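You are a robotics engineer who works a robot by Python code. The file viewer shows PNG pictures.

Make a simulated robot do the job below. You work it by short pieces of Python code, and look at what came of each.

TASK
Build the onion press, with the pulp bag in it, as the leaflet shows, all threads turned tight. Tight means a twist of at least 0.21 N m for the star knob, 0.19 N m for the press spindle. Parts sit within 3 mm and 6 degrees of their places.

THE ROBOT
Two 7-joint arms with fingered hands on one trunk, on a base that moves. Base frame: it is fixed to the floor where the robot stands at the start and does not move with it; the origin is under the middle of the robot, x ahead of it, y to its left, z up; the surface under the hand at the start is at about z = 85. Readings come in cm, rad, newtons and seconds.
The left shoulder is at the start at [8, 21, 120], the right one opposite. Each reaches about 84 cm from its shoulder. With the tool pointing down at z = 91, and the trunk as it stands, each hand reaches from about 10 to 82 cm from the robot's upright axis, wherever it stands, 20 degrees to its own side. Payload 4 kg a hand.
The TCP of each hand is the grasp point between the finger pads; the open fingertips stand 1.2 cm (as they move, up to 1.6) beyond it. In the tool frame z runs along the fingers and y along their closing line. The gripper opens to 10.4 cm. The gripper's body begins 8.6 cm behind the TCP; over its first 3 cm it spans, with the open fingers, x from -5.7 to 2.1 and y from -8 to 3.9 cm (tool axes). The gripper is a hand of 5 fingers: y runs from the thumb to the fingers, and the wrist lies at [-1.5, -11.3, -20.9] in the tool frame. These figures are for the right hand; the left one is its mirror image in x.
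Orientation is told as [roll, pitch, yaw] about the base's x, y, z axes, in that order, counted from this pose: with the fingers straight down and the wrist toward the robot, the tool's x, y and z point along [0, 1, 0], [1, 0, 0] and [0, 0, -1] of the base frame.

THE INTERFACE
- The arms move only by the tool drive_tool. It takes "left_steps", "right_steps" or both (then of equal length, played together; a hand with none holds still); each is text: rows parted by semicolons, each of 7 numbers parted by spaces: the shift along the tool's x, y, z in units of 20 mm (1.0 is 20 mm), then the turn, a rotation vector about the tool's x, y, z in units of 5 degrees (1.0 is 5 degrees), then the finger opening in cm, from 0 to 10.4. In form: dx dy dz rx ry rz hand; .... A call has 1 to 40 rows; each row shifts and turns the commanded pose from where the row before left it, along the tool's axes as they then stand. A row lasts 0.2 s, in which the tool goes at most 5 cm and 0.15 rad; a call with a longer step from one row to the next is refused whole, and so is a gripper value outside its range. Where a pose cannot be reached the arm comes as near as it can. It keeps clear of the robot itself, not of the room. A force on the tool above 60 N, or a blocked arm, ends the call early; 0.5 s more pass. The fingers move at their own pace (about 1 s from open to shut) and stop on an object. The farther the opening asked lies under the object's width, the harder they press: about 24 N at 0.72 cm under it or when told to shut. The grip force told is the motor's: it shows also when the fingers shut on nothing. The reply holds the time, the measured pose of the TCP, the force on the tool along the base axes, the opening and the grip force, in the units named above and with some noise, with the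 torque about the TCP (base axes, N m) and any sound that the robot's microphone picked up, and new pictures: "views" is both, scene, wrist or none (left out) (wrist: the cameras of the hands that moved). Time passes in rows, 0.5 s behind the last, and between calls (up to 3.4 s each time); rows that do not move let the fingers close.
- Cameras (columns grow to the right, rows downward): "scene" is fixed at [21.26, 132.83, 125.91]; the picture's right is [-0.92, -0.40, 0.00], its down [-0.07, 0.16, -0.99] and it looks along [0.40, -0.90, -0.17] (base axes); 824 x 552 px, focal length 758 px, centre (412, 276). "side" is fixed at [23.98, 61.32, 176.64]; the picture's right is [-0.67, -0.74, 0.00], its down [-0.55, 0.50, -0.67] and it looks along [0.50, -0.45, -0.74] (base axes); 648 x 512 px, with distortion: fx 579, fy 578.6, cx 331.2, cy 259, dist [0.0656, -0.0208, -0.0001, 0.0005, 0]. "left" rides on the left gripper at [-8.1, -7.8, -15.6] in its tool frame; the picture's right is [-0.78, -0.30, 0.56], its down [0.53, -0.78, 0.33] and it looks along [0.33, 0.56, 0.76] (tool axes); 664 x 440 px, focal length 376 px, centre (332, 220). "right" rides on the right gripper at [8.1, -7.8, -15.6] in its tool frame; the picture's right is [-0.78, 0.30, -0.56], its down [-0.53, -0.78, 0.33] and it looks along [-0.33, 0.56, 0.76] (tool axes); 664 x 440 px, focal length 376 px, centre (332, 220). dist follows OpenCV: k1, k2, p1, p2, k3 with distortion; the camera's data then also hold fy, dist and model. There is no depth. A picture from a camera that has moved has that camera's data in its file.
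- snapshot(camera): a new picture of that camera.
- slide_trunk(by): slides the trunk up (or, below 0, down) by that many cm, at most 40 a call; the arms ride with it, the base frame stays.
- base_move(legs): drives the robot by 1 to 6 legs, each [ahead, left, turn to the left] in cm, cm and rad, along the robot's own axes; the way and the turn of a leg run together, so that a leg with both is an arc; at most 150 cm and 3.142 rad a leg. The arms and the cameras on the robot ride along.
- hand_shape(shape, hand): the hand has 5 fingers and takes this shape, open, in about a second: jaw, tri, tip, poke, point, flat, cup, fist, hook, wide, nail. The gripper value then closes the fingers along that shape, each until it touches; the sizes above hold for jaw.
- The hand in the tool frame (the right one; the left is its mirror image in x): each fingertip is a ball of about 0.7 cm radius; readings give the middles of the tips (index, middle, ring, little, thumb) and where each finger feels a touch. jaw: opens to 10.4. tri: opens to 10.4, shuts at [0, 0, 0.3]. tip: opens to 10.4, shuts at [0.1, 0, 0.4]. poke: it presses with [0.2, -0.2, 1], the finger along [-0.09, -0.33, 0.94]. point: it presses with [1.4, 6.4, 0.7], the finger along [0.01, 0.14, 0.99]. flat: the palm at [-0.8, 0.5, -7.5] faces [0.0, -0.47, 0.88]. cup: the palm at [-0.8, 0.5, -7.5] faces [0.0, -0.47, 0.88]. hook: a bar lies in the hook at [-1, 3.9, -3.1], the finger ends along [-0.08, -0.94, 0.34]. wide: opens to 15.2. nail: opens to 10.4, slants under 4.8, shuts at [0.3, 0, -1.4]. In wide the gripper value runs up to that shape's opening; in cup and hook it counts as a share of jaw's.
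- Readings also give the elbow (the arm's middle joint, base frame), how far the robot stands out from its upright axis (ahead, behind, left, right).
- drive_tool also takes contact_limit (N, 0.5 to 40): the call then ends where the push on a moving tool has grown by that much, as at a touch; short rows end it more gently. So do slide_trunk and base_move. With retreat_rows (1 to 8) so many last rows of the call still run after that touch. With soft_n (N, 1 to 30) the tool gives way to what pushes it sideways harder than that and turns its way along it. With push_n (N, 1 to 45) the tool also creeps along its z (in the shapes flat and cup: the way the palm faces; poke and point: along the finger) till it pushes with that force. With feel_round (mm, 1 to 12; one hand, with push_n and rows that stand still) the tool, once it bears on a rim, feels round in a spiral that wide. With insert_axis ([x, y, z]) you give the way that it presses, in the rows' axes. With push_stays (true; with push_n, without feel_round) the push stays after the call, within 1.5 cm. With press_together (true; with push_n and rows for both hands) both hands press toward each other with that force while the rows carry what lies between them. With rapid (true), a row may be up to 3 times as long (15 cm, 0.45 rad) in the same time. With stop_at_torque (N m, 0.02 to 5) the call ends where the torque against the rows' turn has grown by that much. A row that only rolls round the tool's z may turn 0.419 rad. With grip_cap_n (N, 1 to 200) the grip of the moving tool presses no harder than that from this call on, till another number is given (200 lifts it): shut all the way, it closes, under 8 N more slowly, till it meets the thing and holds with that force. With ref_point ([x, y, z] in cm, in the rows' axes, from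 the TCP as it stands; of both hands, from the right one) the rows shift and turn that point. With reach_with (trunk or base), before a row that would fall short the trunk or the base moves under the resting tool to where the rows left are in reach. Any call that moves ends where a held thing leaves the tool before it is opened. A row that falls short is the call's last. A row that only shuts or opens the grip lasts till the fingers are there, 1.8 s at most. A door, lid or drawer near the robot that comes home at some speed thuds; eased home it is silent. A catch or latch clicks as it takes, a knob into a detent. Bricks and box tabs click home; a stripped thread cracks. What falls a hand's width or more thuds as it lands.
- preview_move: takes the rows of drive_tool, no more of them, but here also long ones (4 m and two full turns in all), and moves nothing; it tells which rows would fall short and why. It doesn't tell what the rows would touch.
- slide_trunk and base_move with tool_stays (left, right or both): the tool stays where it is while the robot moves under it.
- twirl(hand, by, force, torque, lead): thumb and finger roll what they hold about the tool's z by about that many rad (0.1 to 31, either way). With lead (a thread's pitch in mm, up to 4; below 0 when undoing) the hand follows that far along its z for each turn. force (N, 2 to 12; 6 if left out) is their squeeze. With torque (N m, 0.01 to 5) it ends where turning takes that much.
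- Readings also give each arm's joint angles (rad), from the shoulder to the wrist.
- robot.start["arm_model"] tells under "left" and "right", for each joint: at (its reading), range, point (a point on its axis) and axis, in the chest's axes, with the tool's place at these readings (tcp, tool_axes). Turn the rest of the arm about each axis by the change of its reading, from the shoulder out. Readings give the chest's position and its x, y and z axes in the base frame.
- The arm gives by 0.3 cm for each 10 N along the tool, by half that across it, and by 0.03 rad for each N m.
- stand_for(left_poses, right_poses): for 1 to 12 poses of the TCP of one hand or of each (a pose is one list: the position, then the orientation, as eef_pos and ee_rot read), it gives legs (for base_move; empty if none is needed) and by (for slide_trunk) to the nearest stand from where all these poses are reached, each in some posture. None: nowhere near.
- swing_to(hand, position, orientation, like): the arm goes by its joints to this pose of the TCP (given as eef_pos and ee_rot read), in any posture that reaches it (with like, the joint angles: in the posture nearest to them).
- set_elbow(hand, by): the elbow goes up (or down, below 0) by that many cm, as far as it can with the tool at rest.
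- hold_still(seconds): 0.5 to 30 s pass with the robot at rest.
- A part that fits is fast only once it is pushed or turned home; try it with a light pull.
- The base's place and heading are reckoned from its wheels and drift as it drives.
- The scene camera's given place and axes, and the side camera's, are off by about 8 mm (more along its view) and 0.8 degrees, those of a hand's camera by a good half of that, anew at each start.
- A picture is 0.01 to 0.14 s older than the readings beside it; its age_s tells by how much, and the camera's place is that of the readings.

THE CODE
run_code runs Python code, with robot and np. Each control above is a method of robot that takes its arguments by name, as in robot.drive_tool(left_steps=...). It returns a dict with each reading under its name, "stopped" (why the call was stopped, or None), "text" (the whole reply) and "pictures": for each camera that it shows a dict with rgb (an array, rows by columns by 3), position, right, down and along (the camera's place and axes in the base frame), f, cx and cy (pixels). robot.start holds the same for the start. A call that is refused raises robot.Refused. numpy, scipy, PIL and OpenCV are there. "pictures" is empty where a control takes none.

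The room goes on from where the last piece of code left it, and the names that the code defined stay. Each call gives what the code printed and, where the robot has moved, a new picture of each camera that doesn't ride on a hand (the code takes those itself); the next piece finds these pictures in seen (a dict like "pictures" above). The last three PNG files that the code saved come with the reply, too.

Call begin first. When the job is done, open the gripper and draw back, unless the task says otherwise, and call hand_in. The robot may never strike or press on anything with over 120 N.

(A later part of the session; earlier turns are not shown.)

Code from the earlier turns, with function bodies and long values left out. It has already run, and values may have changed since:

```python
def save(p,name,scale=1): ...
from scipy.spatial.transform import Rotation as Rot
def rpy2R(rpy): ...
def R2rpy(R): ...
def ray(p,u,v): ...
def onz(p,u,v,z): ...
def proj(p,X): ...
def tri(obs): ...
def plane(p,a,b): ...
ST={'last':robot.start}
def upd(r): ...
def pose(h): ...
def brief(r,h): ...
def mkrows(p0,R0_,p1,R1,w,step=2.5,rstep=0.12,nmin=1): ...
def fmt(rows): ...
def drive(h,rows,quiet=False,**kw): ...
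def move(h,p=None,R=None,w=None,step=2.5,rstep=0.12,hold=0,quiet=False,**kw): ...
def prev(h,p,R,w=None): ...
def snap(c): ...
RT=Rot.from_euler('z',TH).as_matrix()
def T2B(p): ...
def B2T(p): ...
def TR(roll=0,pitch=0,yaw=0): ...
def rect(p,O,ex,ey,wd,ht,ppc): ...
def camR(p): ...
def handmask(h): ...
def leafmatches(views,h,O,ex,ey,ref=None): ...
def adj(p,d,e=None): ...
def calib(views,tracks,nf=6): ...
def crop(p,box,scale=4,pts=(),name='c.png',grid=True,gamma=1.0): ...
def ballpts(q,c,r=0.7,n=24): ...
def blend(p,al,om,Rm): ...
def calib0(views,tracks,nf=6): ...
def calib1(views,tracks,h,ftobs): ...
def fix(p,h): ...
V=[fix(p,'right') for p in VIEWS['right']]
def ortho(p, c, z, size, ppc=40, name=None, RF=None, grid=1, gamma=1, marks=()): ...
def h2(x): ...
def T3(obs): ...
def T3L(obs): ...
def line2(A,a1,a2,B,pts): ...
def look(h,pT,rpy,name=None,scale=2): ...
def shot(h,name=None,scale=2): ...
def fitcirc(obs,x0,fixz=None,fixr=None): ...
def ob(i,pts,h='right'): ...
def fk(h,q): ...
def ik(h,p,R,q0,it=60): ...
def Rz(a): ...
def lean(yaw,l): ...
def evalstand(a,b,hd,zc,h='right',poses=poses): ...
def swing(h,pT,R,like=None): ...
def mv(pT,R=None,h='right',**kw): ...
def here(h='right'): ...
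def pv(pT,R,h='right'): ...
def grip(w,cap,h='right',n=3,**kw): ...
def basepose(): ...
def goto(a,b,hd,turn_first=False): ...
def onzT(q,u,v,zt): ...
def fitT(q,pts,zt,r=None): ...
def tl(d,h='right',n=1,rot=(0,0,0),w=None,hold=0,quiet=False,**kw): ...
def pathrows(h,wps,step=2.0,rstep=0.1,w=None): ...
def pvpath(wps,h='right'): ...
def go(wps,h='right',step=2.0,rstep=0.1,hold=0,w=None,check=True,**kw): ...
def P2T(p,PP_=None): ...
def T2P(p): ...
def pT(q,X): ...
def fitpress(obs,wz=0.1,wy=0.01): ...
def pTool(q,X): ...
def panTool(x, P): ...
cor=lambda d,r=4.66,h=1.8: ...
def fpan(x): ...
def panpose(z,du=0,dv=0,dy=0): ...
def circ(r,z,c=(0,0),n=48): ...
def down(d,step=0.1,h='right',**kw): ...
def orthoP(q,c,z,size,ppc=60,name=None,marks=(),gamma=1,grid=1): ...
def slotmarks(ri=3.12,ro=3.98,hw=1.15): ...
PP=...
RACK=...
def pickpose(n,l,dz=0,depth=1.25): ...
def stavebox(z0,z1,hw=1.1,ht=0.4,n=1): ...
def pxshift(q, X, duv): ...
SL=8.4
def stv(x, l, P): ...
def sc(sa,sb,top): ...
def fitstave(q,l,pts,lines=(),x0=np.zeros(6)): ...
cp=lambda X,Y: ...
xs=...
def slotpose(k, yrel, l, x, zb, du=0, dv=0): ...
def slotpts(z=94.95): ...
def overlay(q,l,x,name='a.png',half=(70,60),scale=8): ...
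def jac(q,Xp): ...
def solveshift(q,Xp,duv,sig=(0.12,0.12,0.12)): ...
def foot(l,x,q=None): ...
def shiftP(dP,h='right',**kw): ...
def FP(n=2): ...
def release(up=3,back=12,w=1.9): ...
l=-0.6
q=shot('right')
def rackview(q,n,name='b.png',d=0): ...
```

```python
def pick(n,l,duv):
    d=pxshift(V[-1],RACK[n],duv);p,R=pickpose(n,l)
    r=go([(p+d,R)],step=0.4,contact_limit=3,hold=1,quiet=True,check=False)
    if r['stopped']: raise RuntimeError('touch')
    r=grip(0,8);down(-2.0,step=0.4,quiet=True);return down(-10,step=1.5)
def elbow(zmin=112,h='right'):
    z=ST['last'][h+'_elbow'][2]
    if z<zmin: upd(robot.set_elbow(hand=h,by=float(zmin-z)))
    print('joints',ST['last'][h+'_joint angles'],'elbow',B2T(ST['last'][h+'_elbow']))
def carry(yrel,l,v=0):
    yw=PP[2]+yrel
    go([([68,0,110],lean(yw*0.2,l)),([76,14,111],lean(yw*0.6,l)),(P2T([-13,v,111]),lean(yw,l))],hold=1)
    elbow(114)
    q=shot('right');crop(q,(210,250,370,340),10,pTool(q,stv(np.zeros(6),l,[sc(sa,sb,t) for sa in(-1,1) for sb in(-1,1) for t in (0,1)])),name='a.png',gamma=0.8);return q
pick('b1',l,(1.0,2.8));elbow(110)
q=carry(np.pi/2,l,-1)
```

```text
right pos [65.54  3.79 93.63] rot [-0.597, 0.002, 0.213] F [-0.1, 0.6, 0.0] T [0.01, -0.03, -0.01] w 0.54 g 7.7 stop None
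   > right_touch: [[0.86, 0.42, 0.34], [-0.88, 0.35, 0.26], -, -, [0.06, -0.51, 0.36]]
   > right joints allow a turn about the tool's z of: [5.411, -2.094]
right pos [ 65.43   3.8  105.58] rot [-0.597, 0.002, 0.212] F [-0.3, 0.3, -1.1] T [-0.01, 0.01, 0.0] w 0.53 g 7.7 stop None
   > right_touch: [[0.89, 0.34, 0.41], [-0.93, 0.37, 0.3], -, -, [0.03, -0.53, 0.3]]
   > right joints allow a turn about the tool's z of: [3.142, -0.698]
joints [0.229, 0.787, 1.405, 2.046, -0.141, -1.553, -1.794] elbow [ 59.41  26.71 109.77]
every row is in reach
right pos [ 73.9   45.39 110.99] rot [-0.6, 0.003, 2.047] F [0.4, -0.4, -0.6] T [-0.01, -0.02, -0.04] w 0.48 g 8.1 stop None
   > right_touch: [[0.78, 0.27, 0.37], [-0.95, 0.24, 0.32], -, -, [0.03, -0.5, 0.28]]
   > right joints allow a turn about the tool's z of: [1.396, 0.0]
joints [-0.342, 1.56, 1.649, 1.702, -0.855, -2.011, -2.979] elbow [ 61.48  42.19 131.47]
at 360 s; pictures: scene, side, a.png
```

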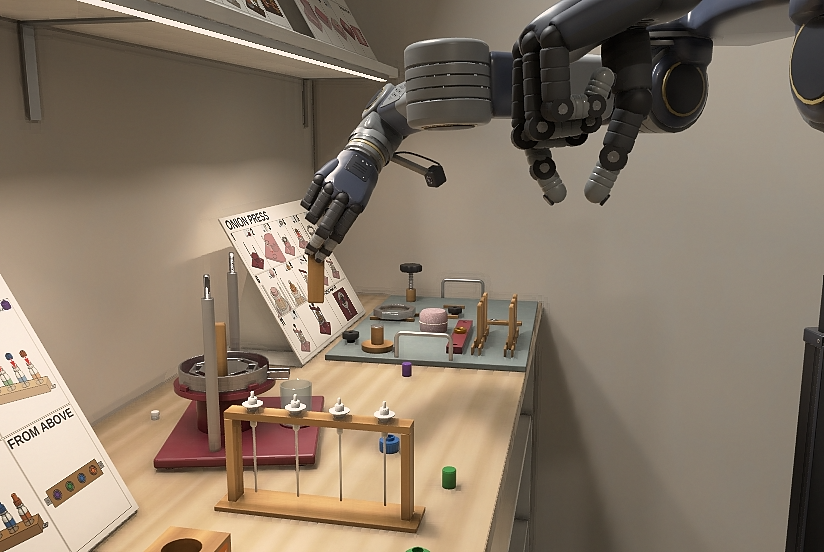

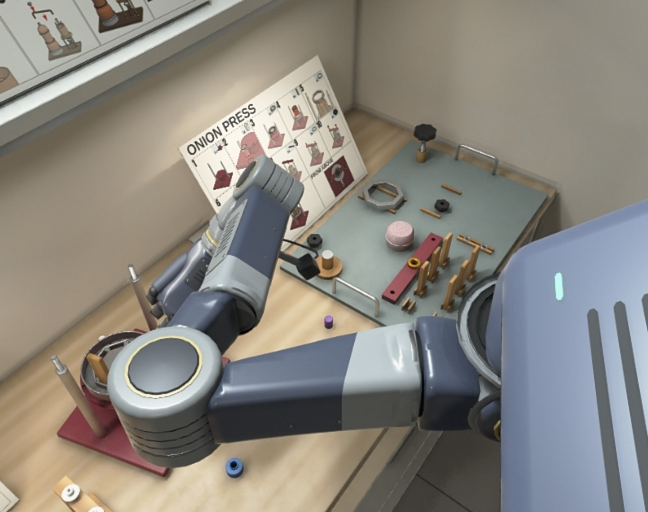

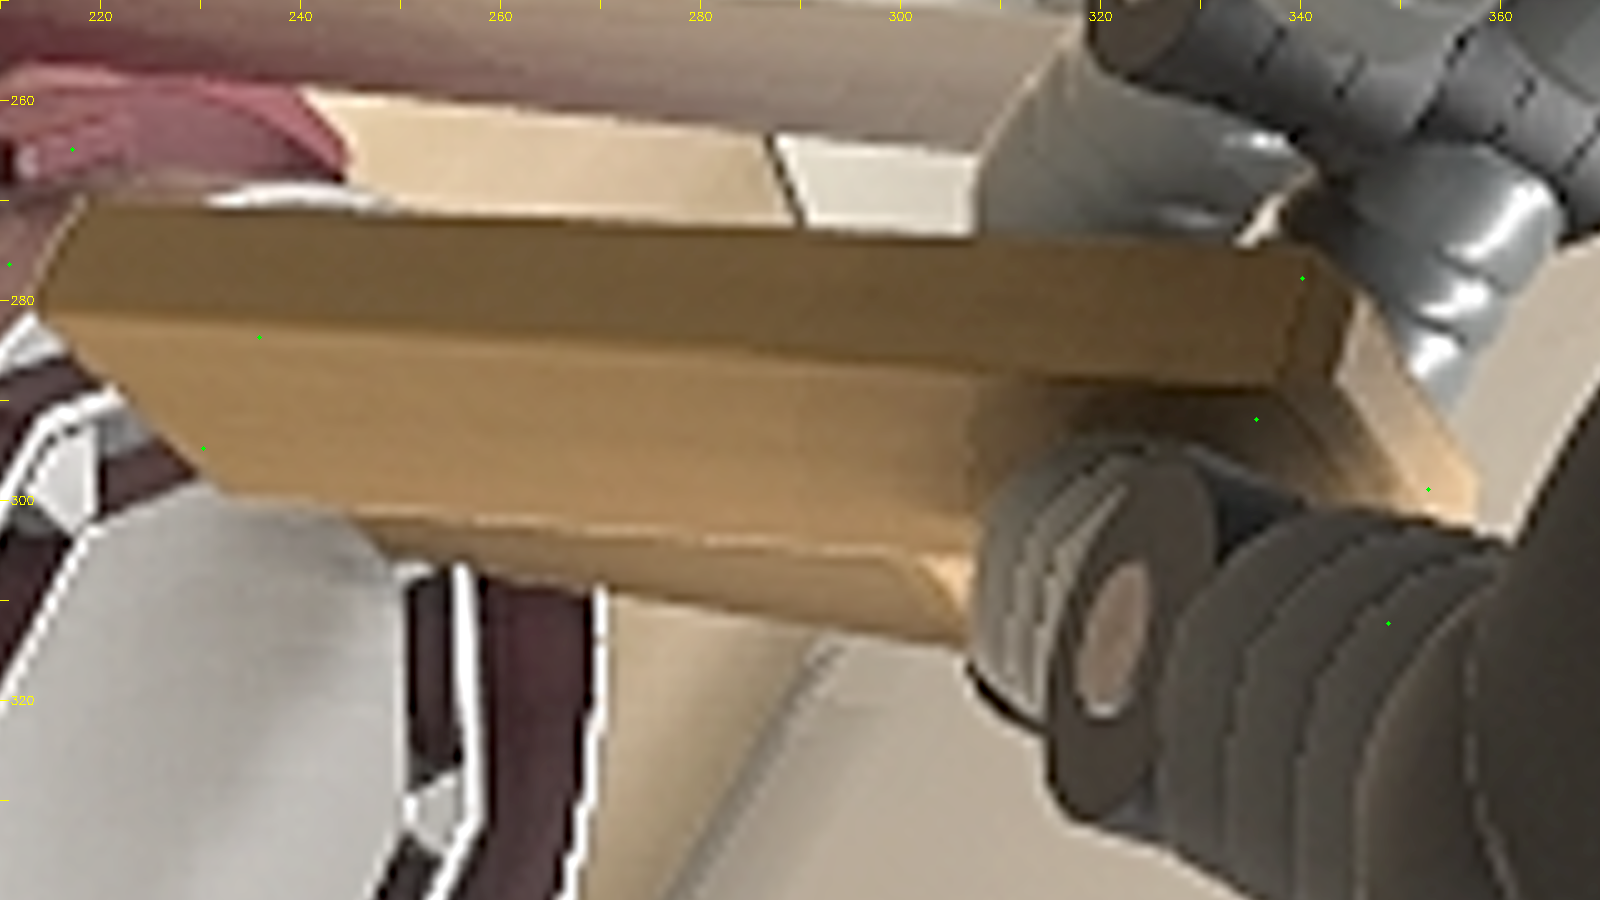

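```python
GY=[-0.09]
def stv(x,l,P):
    Rn=lean(0,l).T@Rot.from_rotvec(x[3:6]).as_matrix()
    return (Rn@(np.atleast_2d(P)-[0,0,SL-1.25]-x[:3]).T).T+[0,GY[0],0.35]
cp=lambda X,Y:np.array([210+X/10,250+Y/10])
def fit5(q,l,tm,tp,bp,bm,bmm,ln):
    pts=[(sc(*s),cp(*uv)) for s,uv in (((-1,1,1),tm),((1,1,1),tp),((1,1,0),bp),((-1,1,0),bm),((-1,-1,0),bmm)) if uv is not None]
    return fitstave(q,l,pts,[((-1,-1),cp(*ln))] if ln else [])
xs=fit5(q,l,(1272,388),(1305,248),(85,205),(38,313),(222,495),(960,552))
upd(robot.set_elbow(hand='right',by=-14));elbow(100)
k,yr=6,np.pi/2
go([slotpose(k,yr,l,xs,99,-9,2.5),slotpose(k,yr,l,xs,97,-2,1.0),slotpose(k,yr,l,xs,95.5,0,0)],step=0.8,contact_limit=3,hold=1)
q=shot('right');elbow(100);overlay(q,l,xs,half=(75,75),scale=7)
crop(snap('scene'),(170,270,330,410),6,name='b.png');
```

```text
[-0.04, 0.072, -0.008, -0.036, 0.043, 0.003] [-0.3 -0.   0.4 -0.   0.1 -0.5 -1.   0.3  0.8  0.  -0.4]
joints [-0.342, 1.559, 1.649, 1.702, -0.853, -2.011, -2.979] elbow [ 61.48  42.19 131.47]
every row is in reach
right pos [ 86.71  49.07 102.92] rot [-0.568, -0.04, 2.051] F [-0.3, 0.4, 0.2] T [-0.02, 0.01, 0.01] w 0.55 g 8.2 stop None
   > right_touch: [[0.68, 0.22, 0.49], [-0.93, 0.26, 0.4], -, -, [0.03, -0.57, 0.35]]
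   > right joints allow a turn about the tool's z of: [6.283, -0.698]
joints [-0.044, 1.424, 1.754, 0.963, -0.737, -1.648, -2.738] elbow [ 66.28  34.78 127.79]
origin 149 209
at 368 s; pictures: scene, side, a.png, b.png
```

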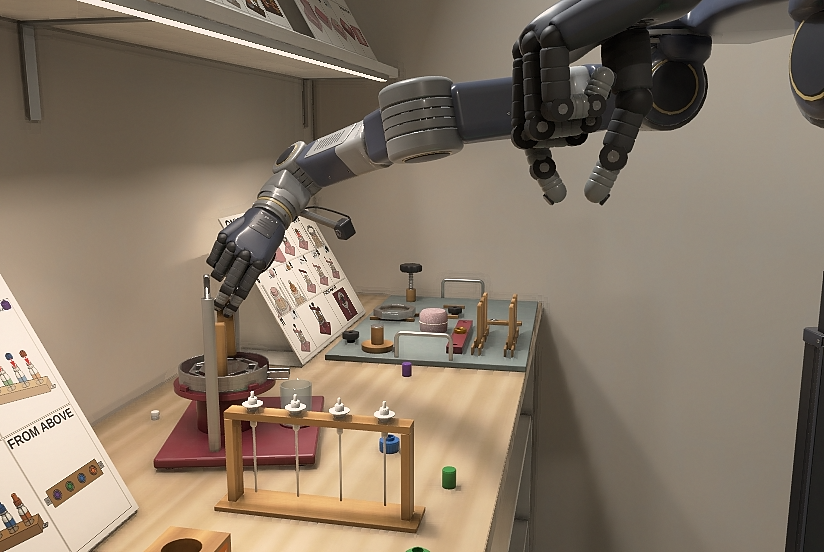

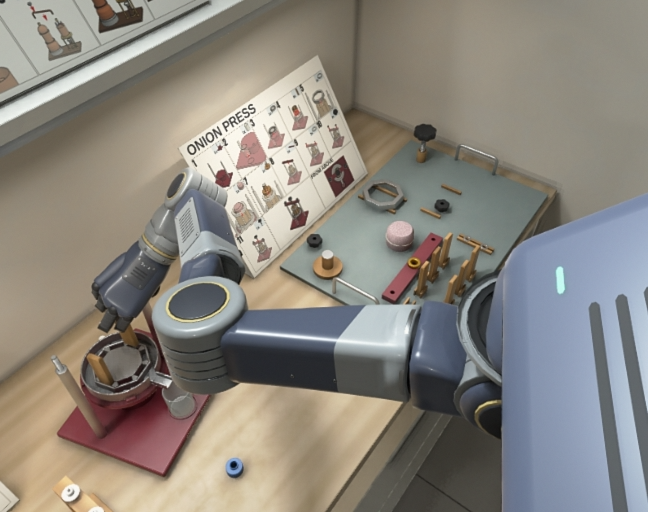

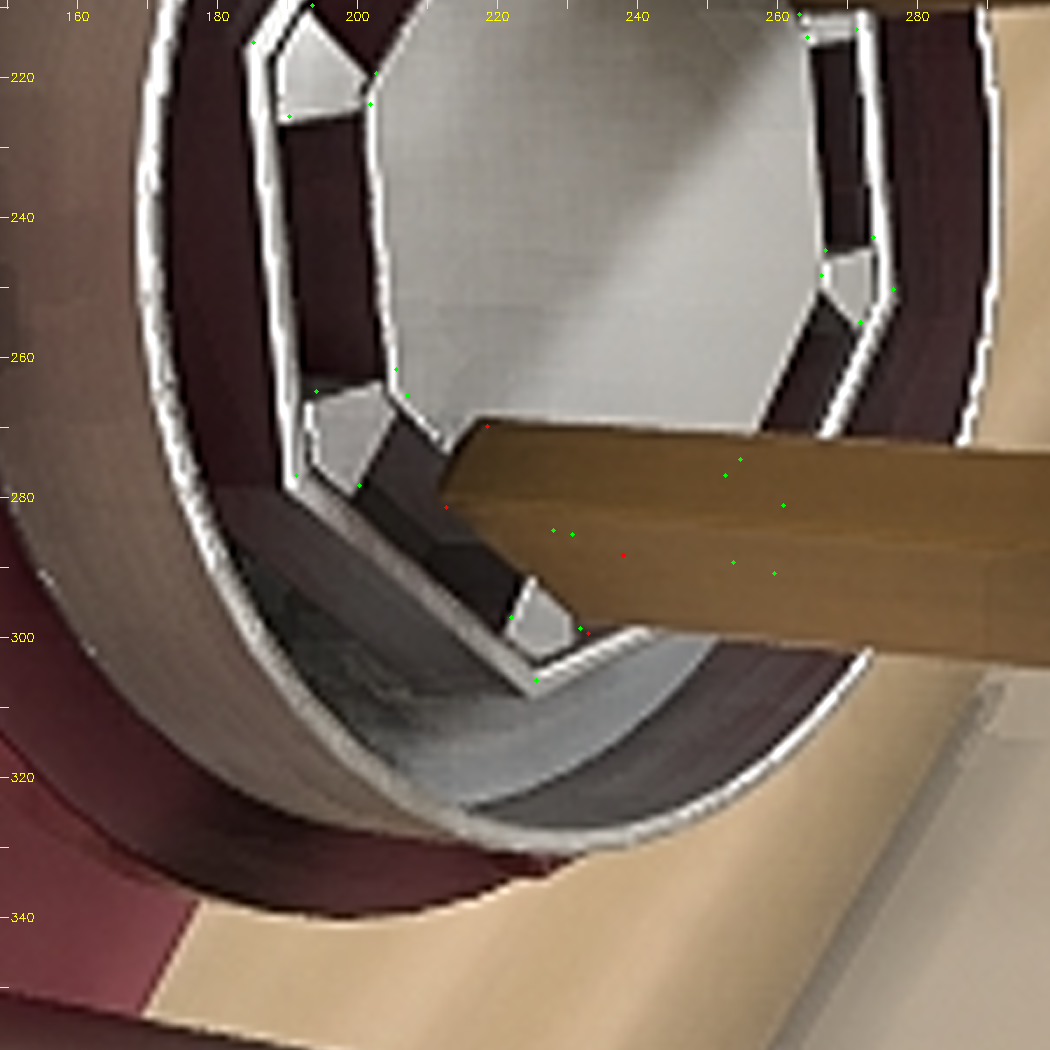

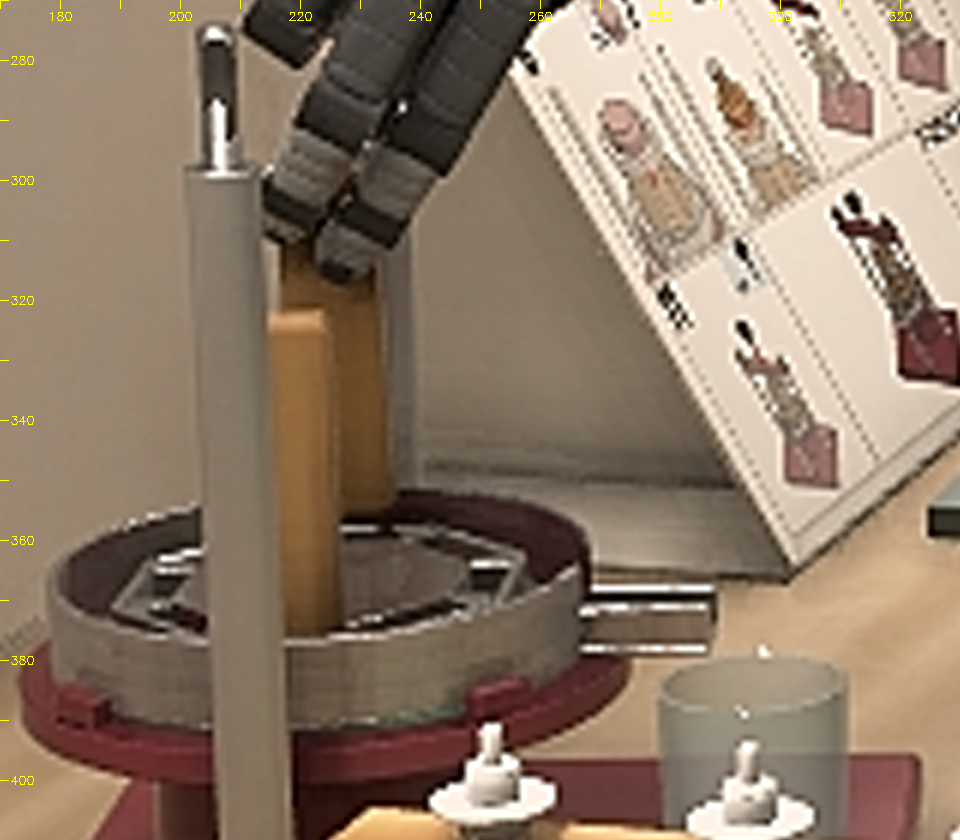

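```python
def relpos(q,k,l,x,dpan,dstave=(0,0),uobs=None):
    f=T2P(B2T(q['tcp']+q['R']@stv(x,l,[0,0,0])[0]));c=Rz(k*np.pi/4)@[3.58,0,94.95];e0=f-c
    J=jac(q,c);A=[J/0.3,np.eye(3)/0.12];b=[(np.array(dstave)-dpan)/0.3,np.zeros(3)]
    if uobs is not None: A.append(np.array([[1,0,0]])/0.06);b.append([(uobs-e0[0])/0.06])
    d=np.linalg.lstsq(np.vstack(A),np.concatenate(b),rcond=None)[0];print('by readings',e0,'corrected',e0+d);return e0+d
def insert(e,k,l,x,maxd=2.0):
    shiftP([-e[0],-e[1],0],hold=1,quiet=True)
    r=down(e[2]+maxd,contact_limit=2.5,quiet=True);q=shot('right');f=foot(l,x);print('foot',f,FP(1));overlay(q,l,x,half=(50,50),scale=7);return q,f
relpos(q,k,l,xs,(-0.4,1.7),(-1.1,-1.0));e=relpos(q,k,l,xs,(-0.4,1.7),(-1.1,-1.0),0.17)
q,f=insert(e,k,l,xs)
```

```text
by readings [ 0.23 -0.05  0.61] corrected [0.12 0.07 0.57]
by readings [ 0.23 -0.05  0.61] corrected [0.15 0.08 0.54]
right pos [ 86.47  48.93 100.93] rot [-0.568, -0.04, 2.051] F [0.5, -0.4, 0.6] T [0.0, -0.04, 0.0] w 0.59 g 7.8 stop stopped in row 22 (right hand): the force on the tool changed by as much as was asked; the commanded pose now lies on the row's line, as far along as the tool got
   > right_touch: [[0.96, 0.31, 0.31], [-0.87, 0.28, 0.37], -, -, [0.1, -0.39, 0.27]]
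   > right joints allow a turn about the tool's z of: [2.793, -0.698]
   > stopped in row 22 (right hand): the force on the tool changed by as much as was asked; the commanded pose now lies on the row's line, as far along as the tool got
foot [-0.03 -3.68 93.56] [-0.05 -0.2   1.39]
origin 173 234
at 375 s; pictures: scene, side, a.png
```

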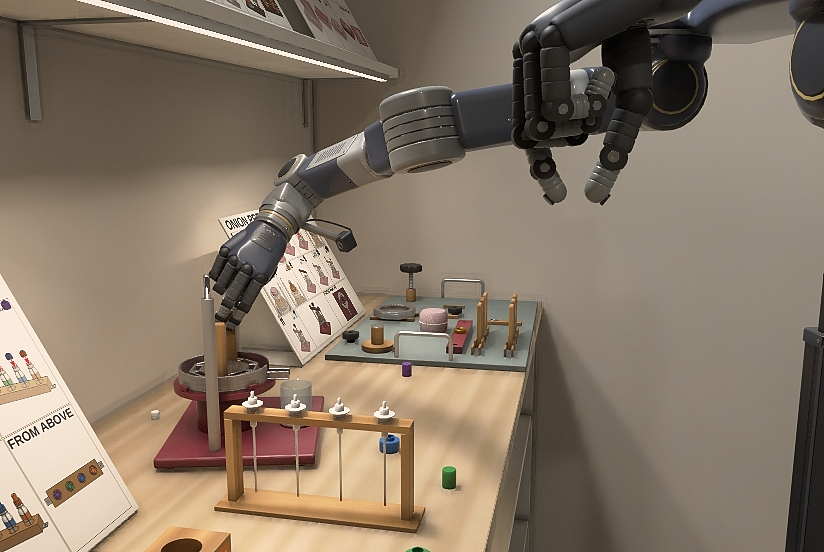

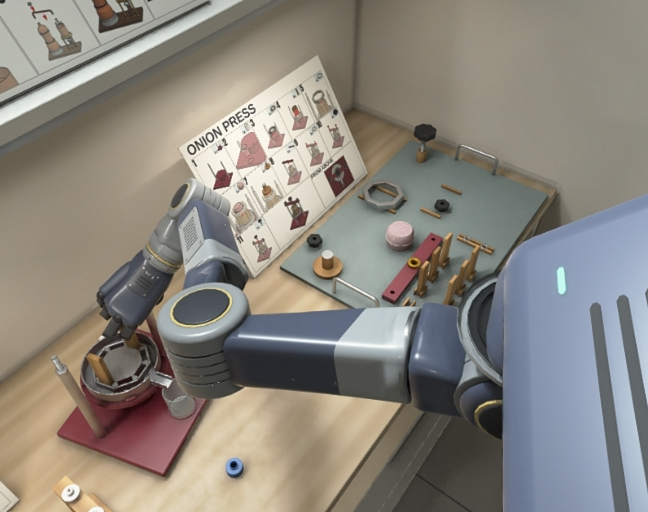

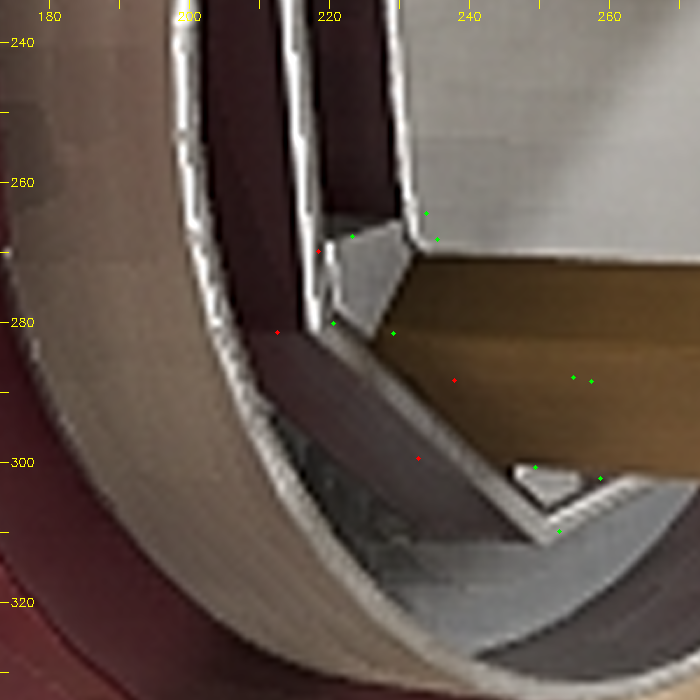

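```python
def fetch(n,l,yrel_from,l_from):
    yw=PP[2]+yrel_from
    go([([76,14,111],lean(yw*0.6,l)),([68,0,108],lean(yw*0.2,l)),pickpose(n,l,10),pickpose(n,l,3)],w=2.6,hold=1)
    q=shot('right');elbow(100);rackview(q,n);return q
release()
q=shot('right','a.png',1.5)
l=-0.35;q=fetch('f2',l,np.pi/2,-0.6)
```

```text
every row is in reach
every row is in reach
right pos [60.78 -2.08 96.61] rot [-0.345, 0.003, 0.218] F [-0.1, 0.6, -0.5] T [-0.01, 0.0, 0.02] w 2.56 g 0.0 stop None
   > right joints allow a turn about the tool's z of: [6.283, -1.396]
joints [0.728, 1.382, 1.96, 1.709, -0.616, -1.459, -2.519] elbow [ 66.05  12.61 126.63]
origin 190 221
at 389 s; pictures: scene, side, a.png, b.png
```

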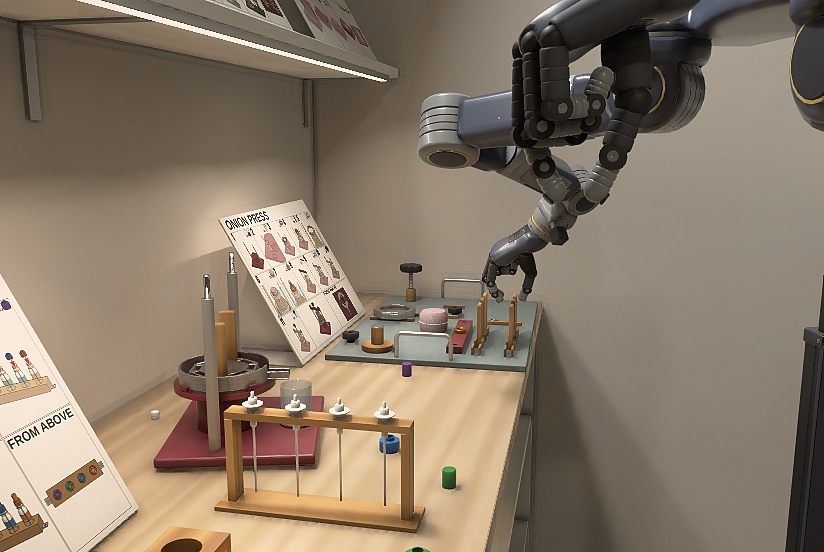

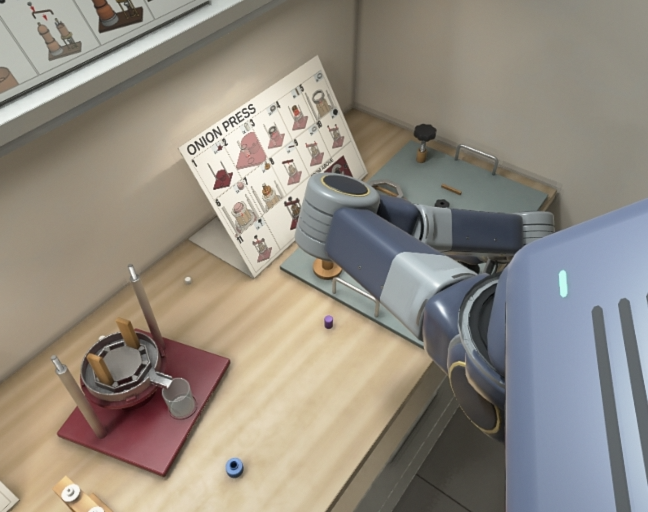

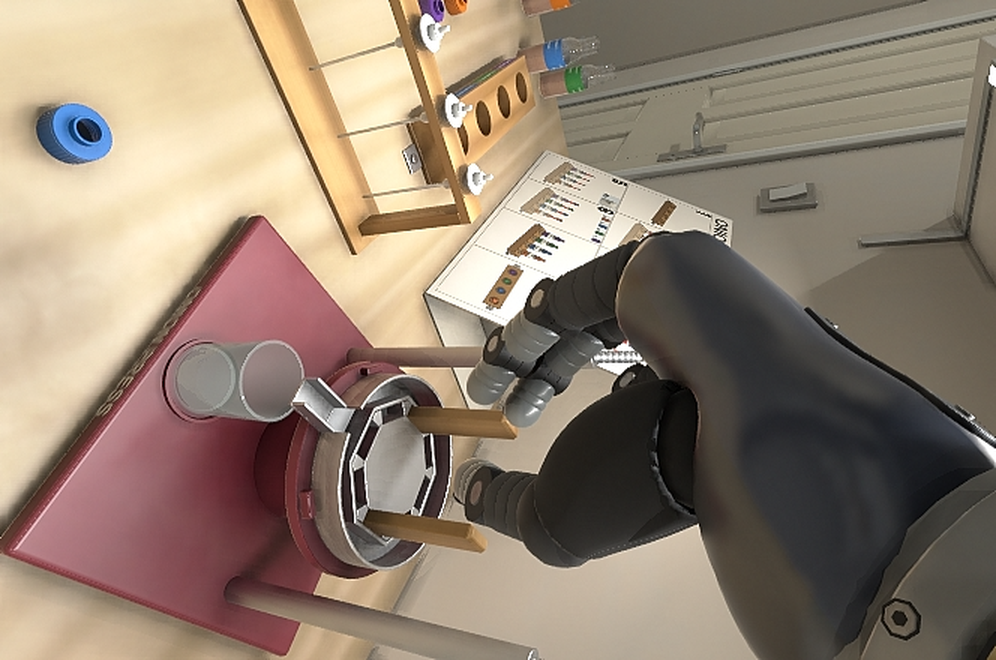

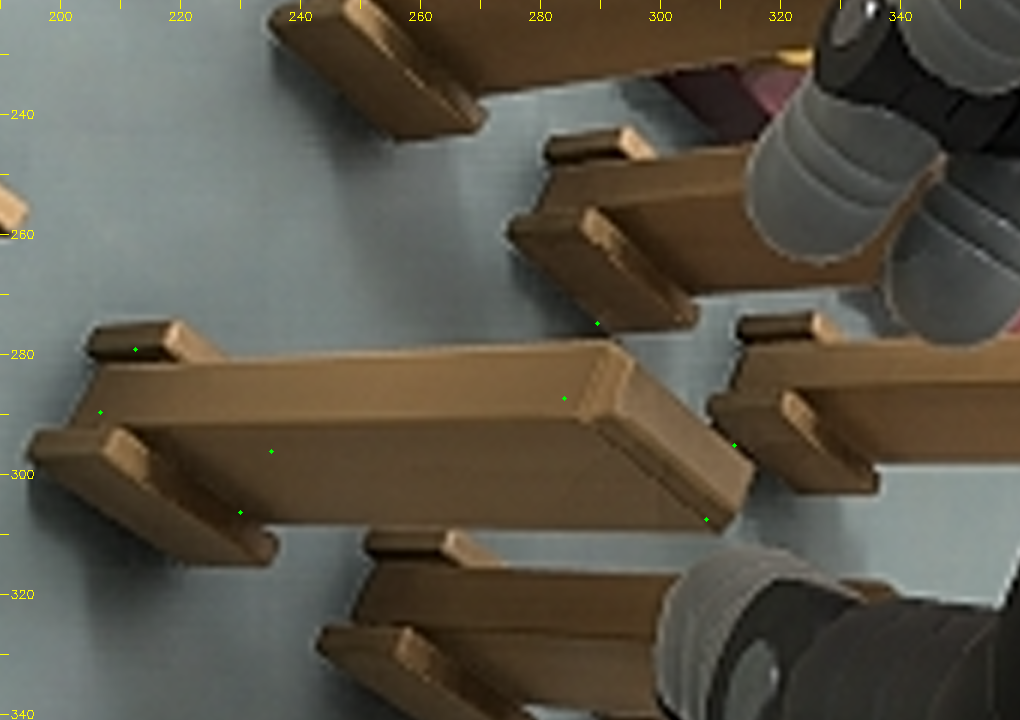

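```python
def carry(yrel,l,v=0):
    yw=PP[2]+yrel
    go([([68,0,110],lean(yw*0.2,l)),([76,14,111],lean(yw*0.6,l)),(P2T([-13,v,111]),lean(yw,l))],hold=1)
    elbow(112)
    t=[x for x in ST['last']['right_touch'] if isinstance(x,(list,tuple,np.ndarray))];print(t)
    q=shot('right');crop(q,(210,250,370,340),10,pTool(q,stv(np.zeros(6),l,[sc(sa,sb,t) for sa in(-1,1) for sb in(-1,1) for t in (0,1)])),name='a.png',gamma=0.8);return q
pick('f2',l,(2.2,2.8));elbow(110)
k,yr=7,-np.pi/4
q=carry(yr,l,0)
```

```text
right pos [60.57 -2.15 93.53] rot [-0.354, 0.002, 0.216] F [0.0, -0.9, -0.4] T [-0.03, -0.02, 0.03] w 0.31 g 8.6 stop None
   > right_touch: [[0.99, 0.59, 0.41], [-0.93, 0.37, 0.42], -, -, [0.0, -0.38, 0.28]]
   > right joints allow a turn about the tool's z of: [1.745, -1.571]
right pos [ 60.71  -2.16 105.61] rot [-0.353, 0.002, 0.217] F [0.3, -0.6, -0.9] T [-0.01, -0.03, 0.02] w 0.28 g 8.0 stop None
   > right_touch: [[0.93, 0.47, 0.4], [-0.9, 0.4, 0.42], -, -, [-0.11, -0.35, 0.28]]
   > right joints allow a turn about the tool's z of: [4.189, -1.047]
joints [0.695, 1.527, 1.78, 1.817, -0.778, -1.581, -2.424] elbow [ 66.94  13.21 131.5 ]
every row is in reach
right pos [ 73.7   46.23 110.95] rot [-0.354, 0.005, -0.306] F [0.7, -0.4, -0.2] T [-0.02, 0.01, -0.01] w 0.31 g 7.8 stop None
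   > right_touch: [[0.92, 0.51, 0.29], [-0.94, 0.26, 0.35], -, -, [-0.14, -0.38, 0.3]]
   > right joints allow a turn about the tool's z of: [1.571, -0.349]
joints [-0.939, 1.524, 1.55, 1.56, -1.988, -1.023, 0.195] elbow [ 46.68  52.14 130.23]
[[0.92, 0.51, 0.29], [-0.94, 0.26, 0.35], [-0.14, -0.38, 0.3]]
at 403 s; pictures: scene, side, a.png
```

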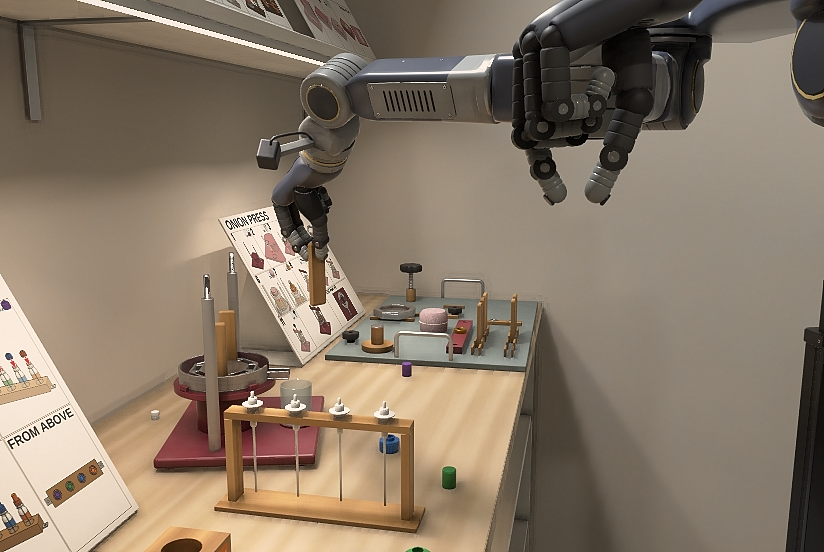

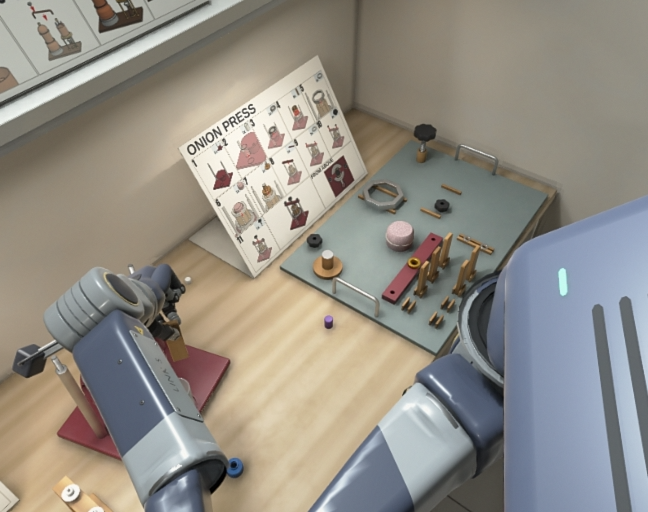

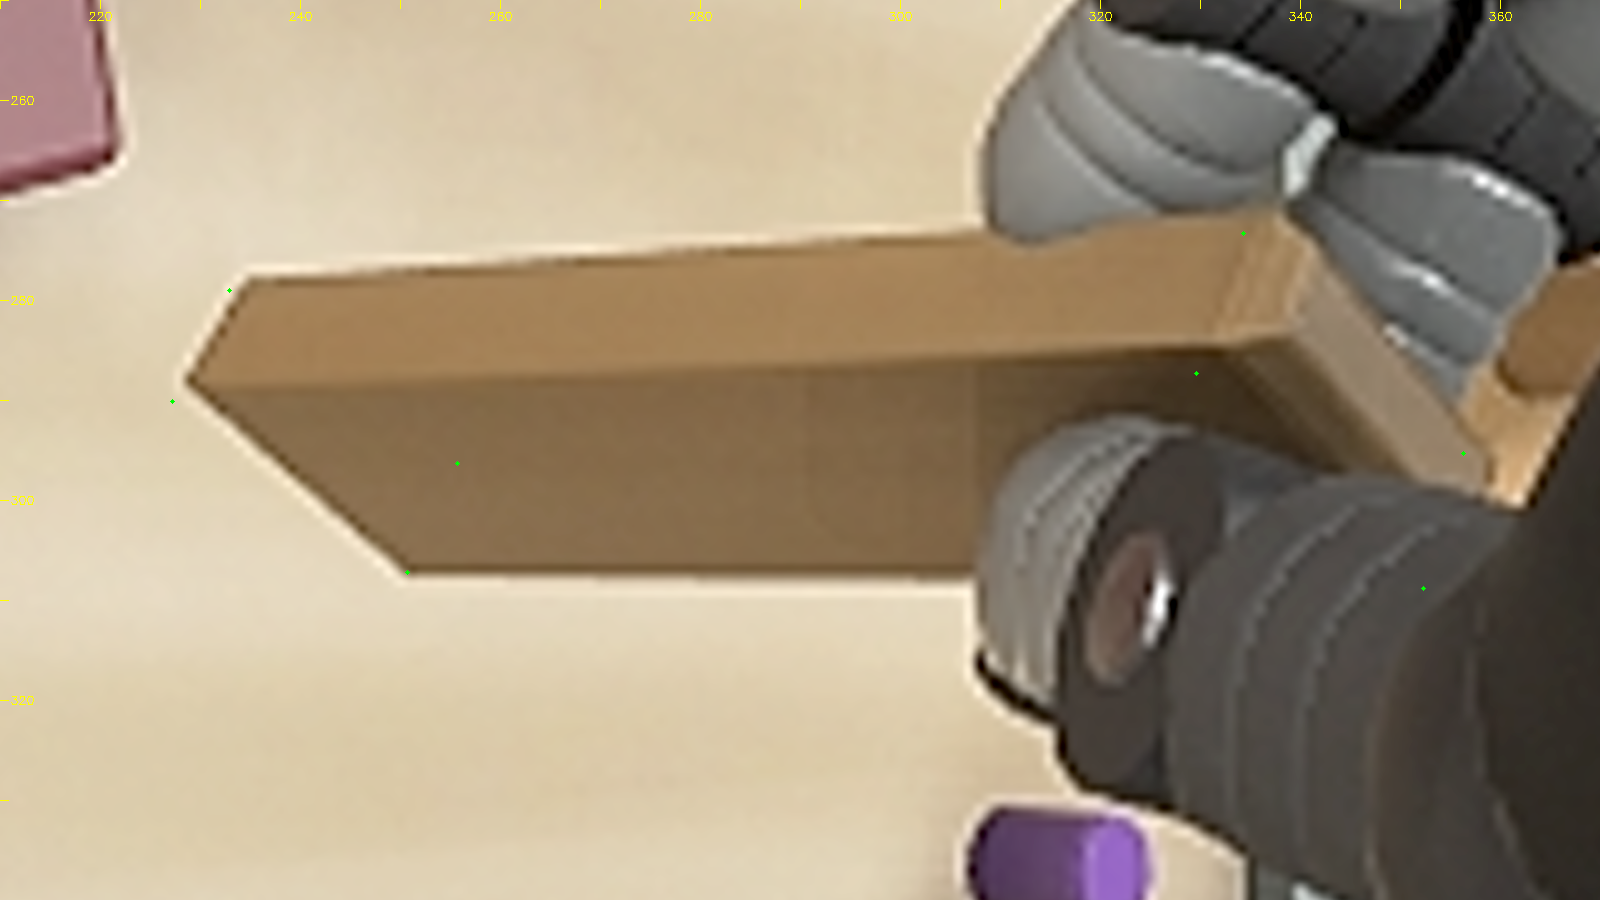

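```python
GY[0]=0.02
xs=fit5(q,l,(1218,345),(1255,210),(248,279),(186,381),(407,573),(960,580))
def footpose(u,v,zb,yr,l,x):
    c=Rz(k*np.pi/4)@[3.58,0,0];return slotpose(k,yr,l,x,zb,u-c[0],v-c[1])
go([footpose(-10,0,99.5,yr,l,xs),footpose(-5,0,99,yr,l,xs),footpose(0.5,-0.3,99,yr,l,xs),slotpose(k,yr,l,xs,98),slotpose(k,yr,l,xs,95.5)],step=0.8,contact_limit=3,hold=1)
q=shot('right');elbow(100);overlay(q,l,xs,half=(75,75),scale=7)
crop(snap('scene'),(150,200,330,410),5,name='b.png');
```

```text
[0.0, 0.048, -0.009, 0.001, 0.006, -0.057] [-0.7 -0.1  0.7  0.2 -0.2 -0.2 -0.1  0.3  0.3 -0.   0.2]
every row is in reach
right pos [ 88.49  51.3  102.85] rot [-0.344, -0.006, -0.251] F [0.1, -1.0, -0.2] T [0.01, 0.01, 0.0] w 0.28 g 7.7 stop None
   > right_touch: [[0.93, 0.44, 0.36], [-0.92, 0.26, 0.37], -, -, [-0.16, -0.44, 0.29]]
   > right joints allow a turn about the tool's z of: [0.524, -1.571]
joints [-0.435, 1.382, 1.517, 0.735, -2.03, -1.04, 0.538] elbow [ 59.2   44.39 126.06]
origin 166 217
at 413 s; pictures: scene, side, a.png, b.png
```

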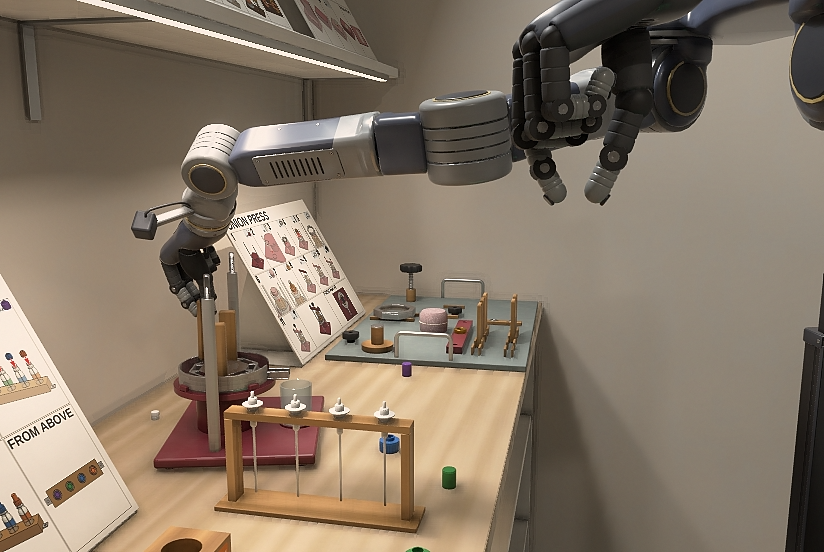

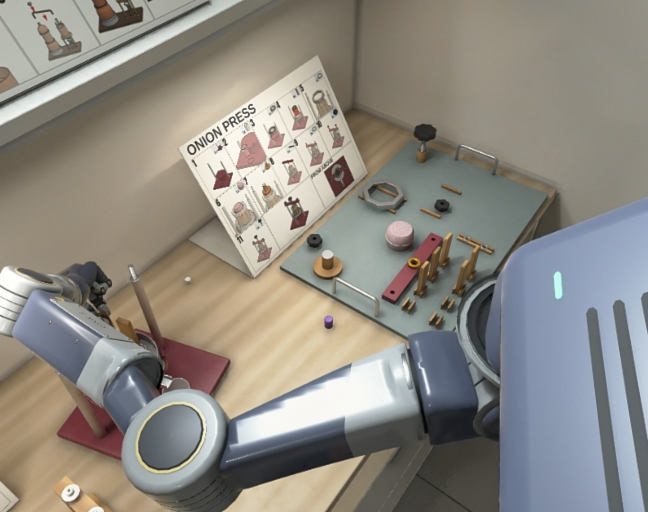

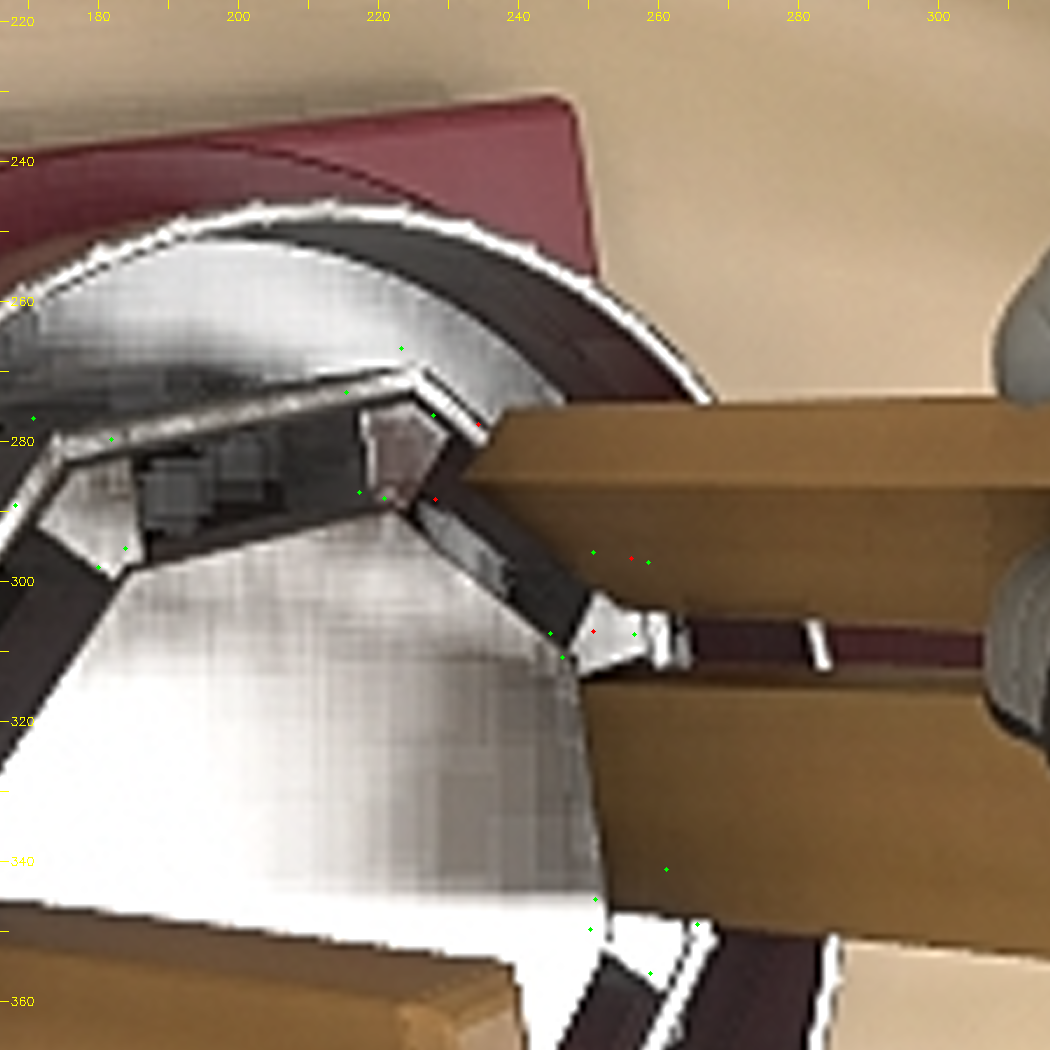

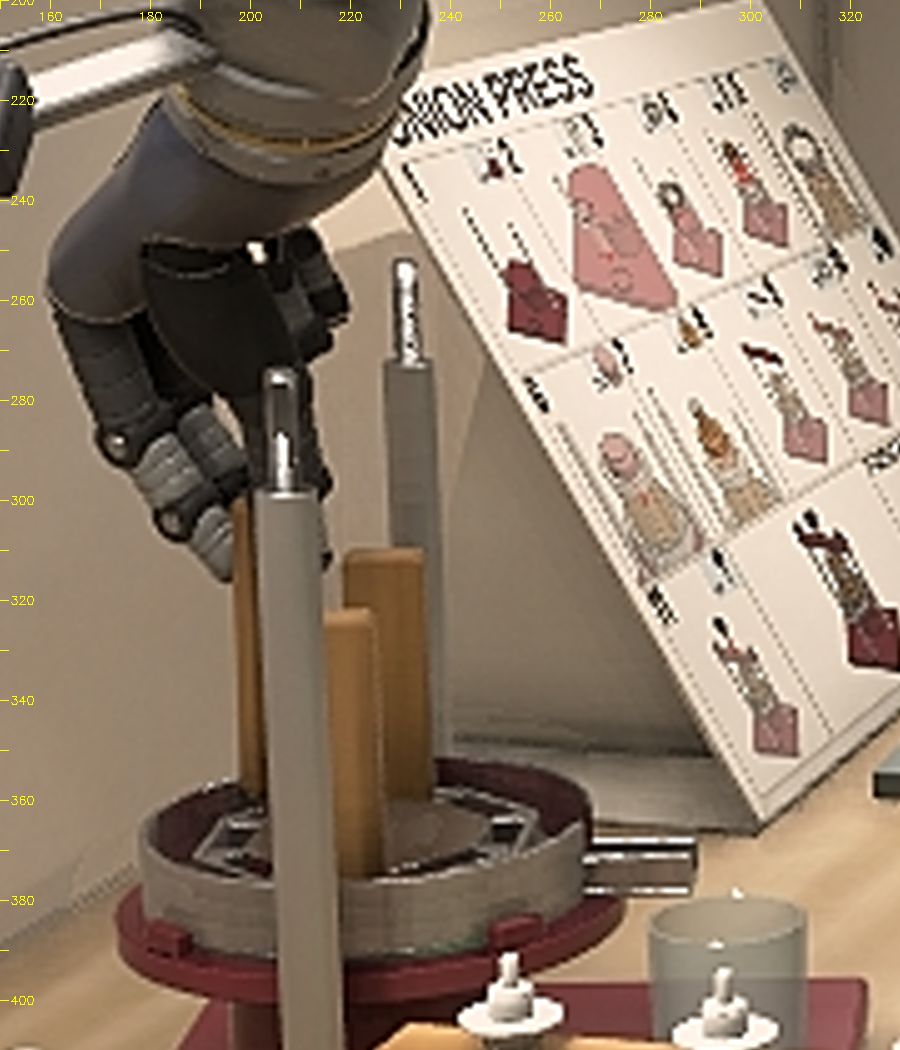

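```python
def stavecrop(q,l,x,name='a.png'): crop(q,(210,250,370,340),10,pTool(q,stv(x,l,[sc(sa,sb,t) for sa in(-1,1) for sb in(-1,1) for t in (0,1)])),name=name,gamma=0.8)
stavecrop(q,l,xs);print(q['ft'],V[-2]['ft'])
```

```text
[[ 0.83  0.87  0.25]
 [-0.94  0.87  0.38]
 [-2.47 -0.52 -6.45]
 [-3.69 -0.53 -7.06]
 [-0.08 -1.09  0.34]] [[ 0.73  0.96  0.44]
 [-0.89  0.81  0.49]
 [-2.47 -0.52 -6.45]
 [-3.69 -0.53 -7.06]
 [ 0.06 -0.96  0.35]]
at 413 s; pictures: a.png
```

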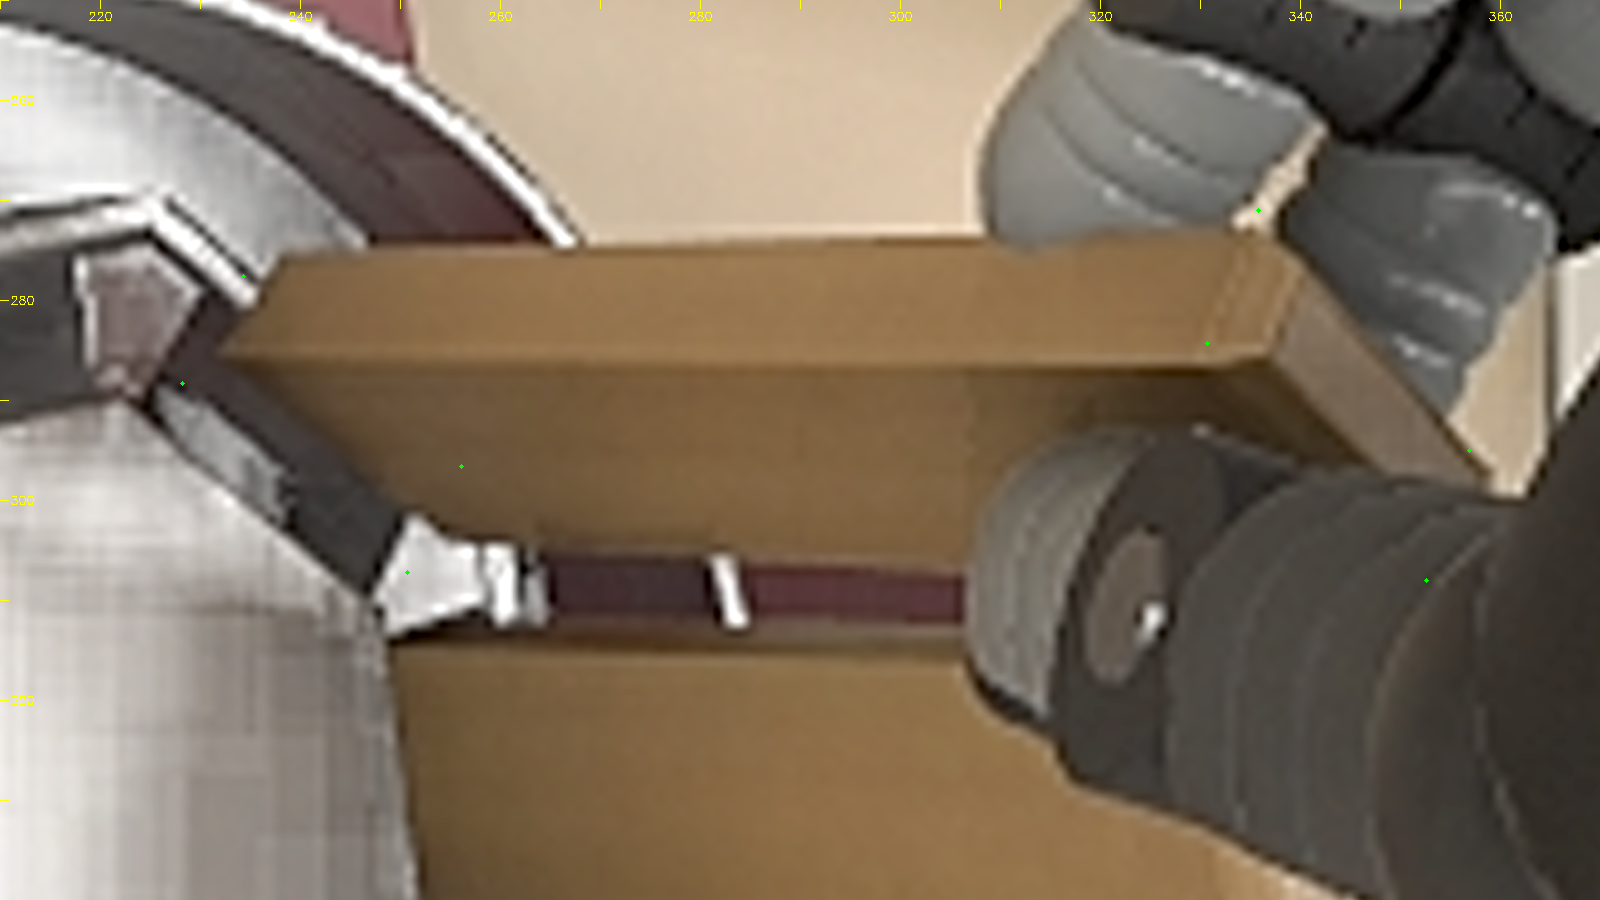

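```python
GY[0]=-0.06
xs=fit5(q,l,(1203,366),(1240,233),(285,257),(222,353),(440,540),(960,570))
def realign(q,k,yr,l,x,dpan,zb=95.3):
    d=solveshift(q,Rz(k*np.pi/4)@[3.58,0,94.95],dpan)
    p,R=slotpose(k,yr,l,x,zb+d[2],d[0],d[1]);go([(p,R)],step=0.3,rstep=0.02,hold=1,quiet=True,check=False)
    q=shot('right');overlay(q,l,x,half=(60,60),scale=8);return q
q=realign(q,k,yr,l,xs,(2.2,2.5))
```

```text
[-0.025, 0.076, -0.006, -0.019, -0.046, -0.041] [-1.   0.1  1.  -0.1 -0.4 -0.6 -0.3  0.5  0.6  0.1 -0.1]
origin 185 229
at 414 s; pictures: scene, side, a.png
```

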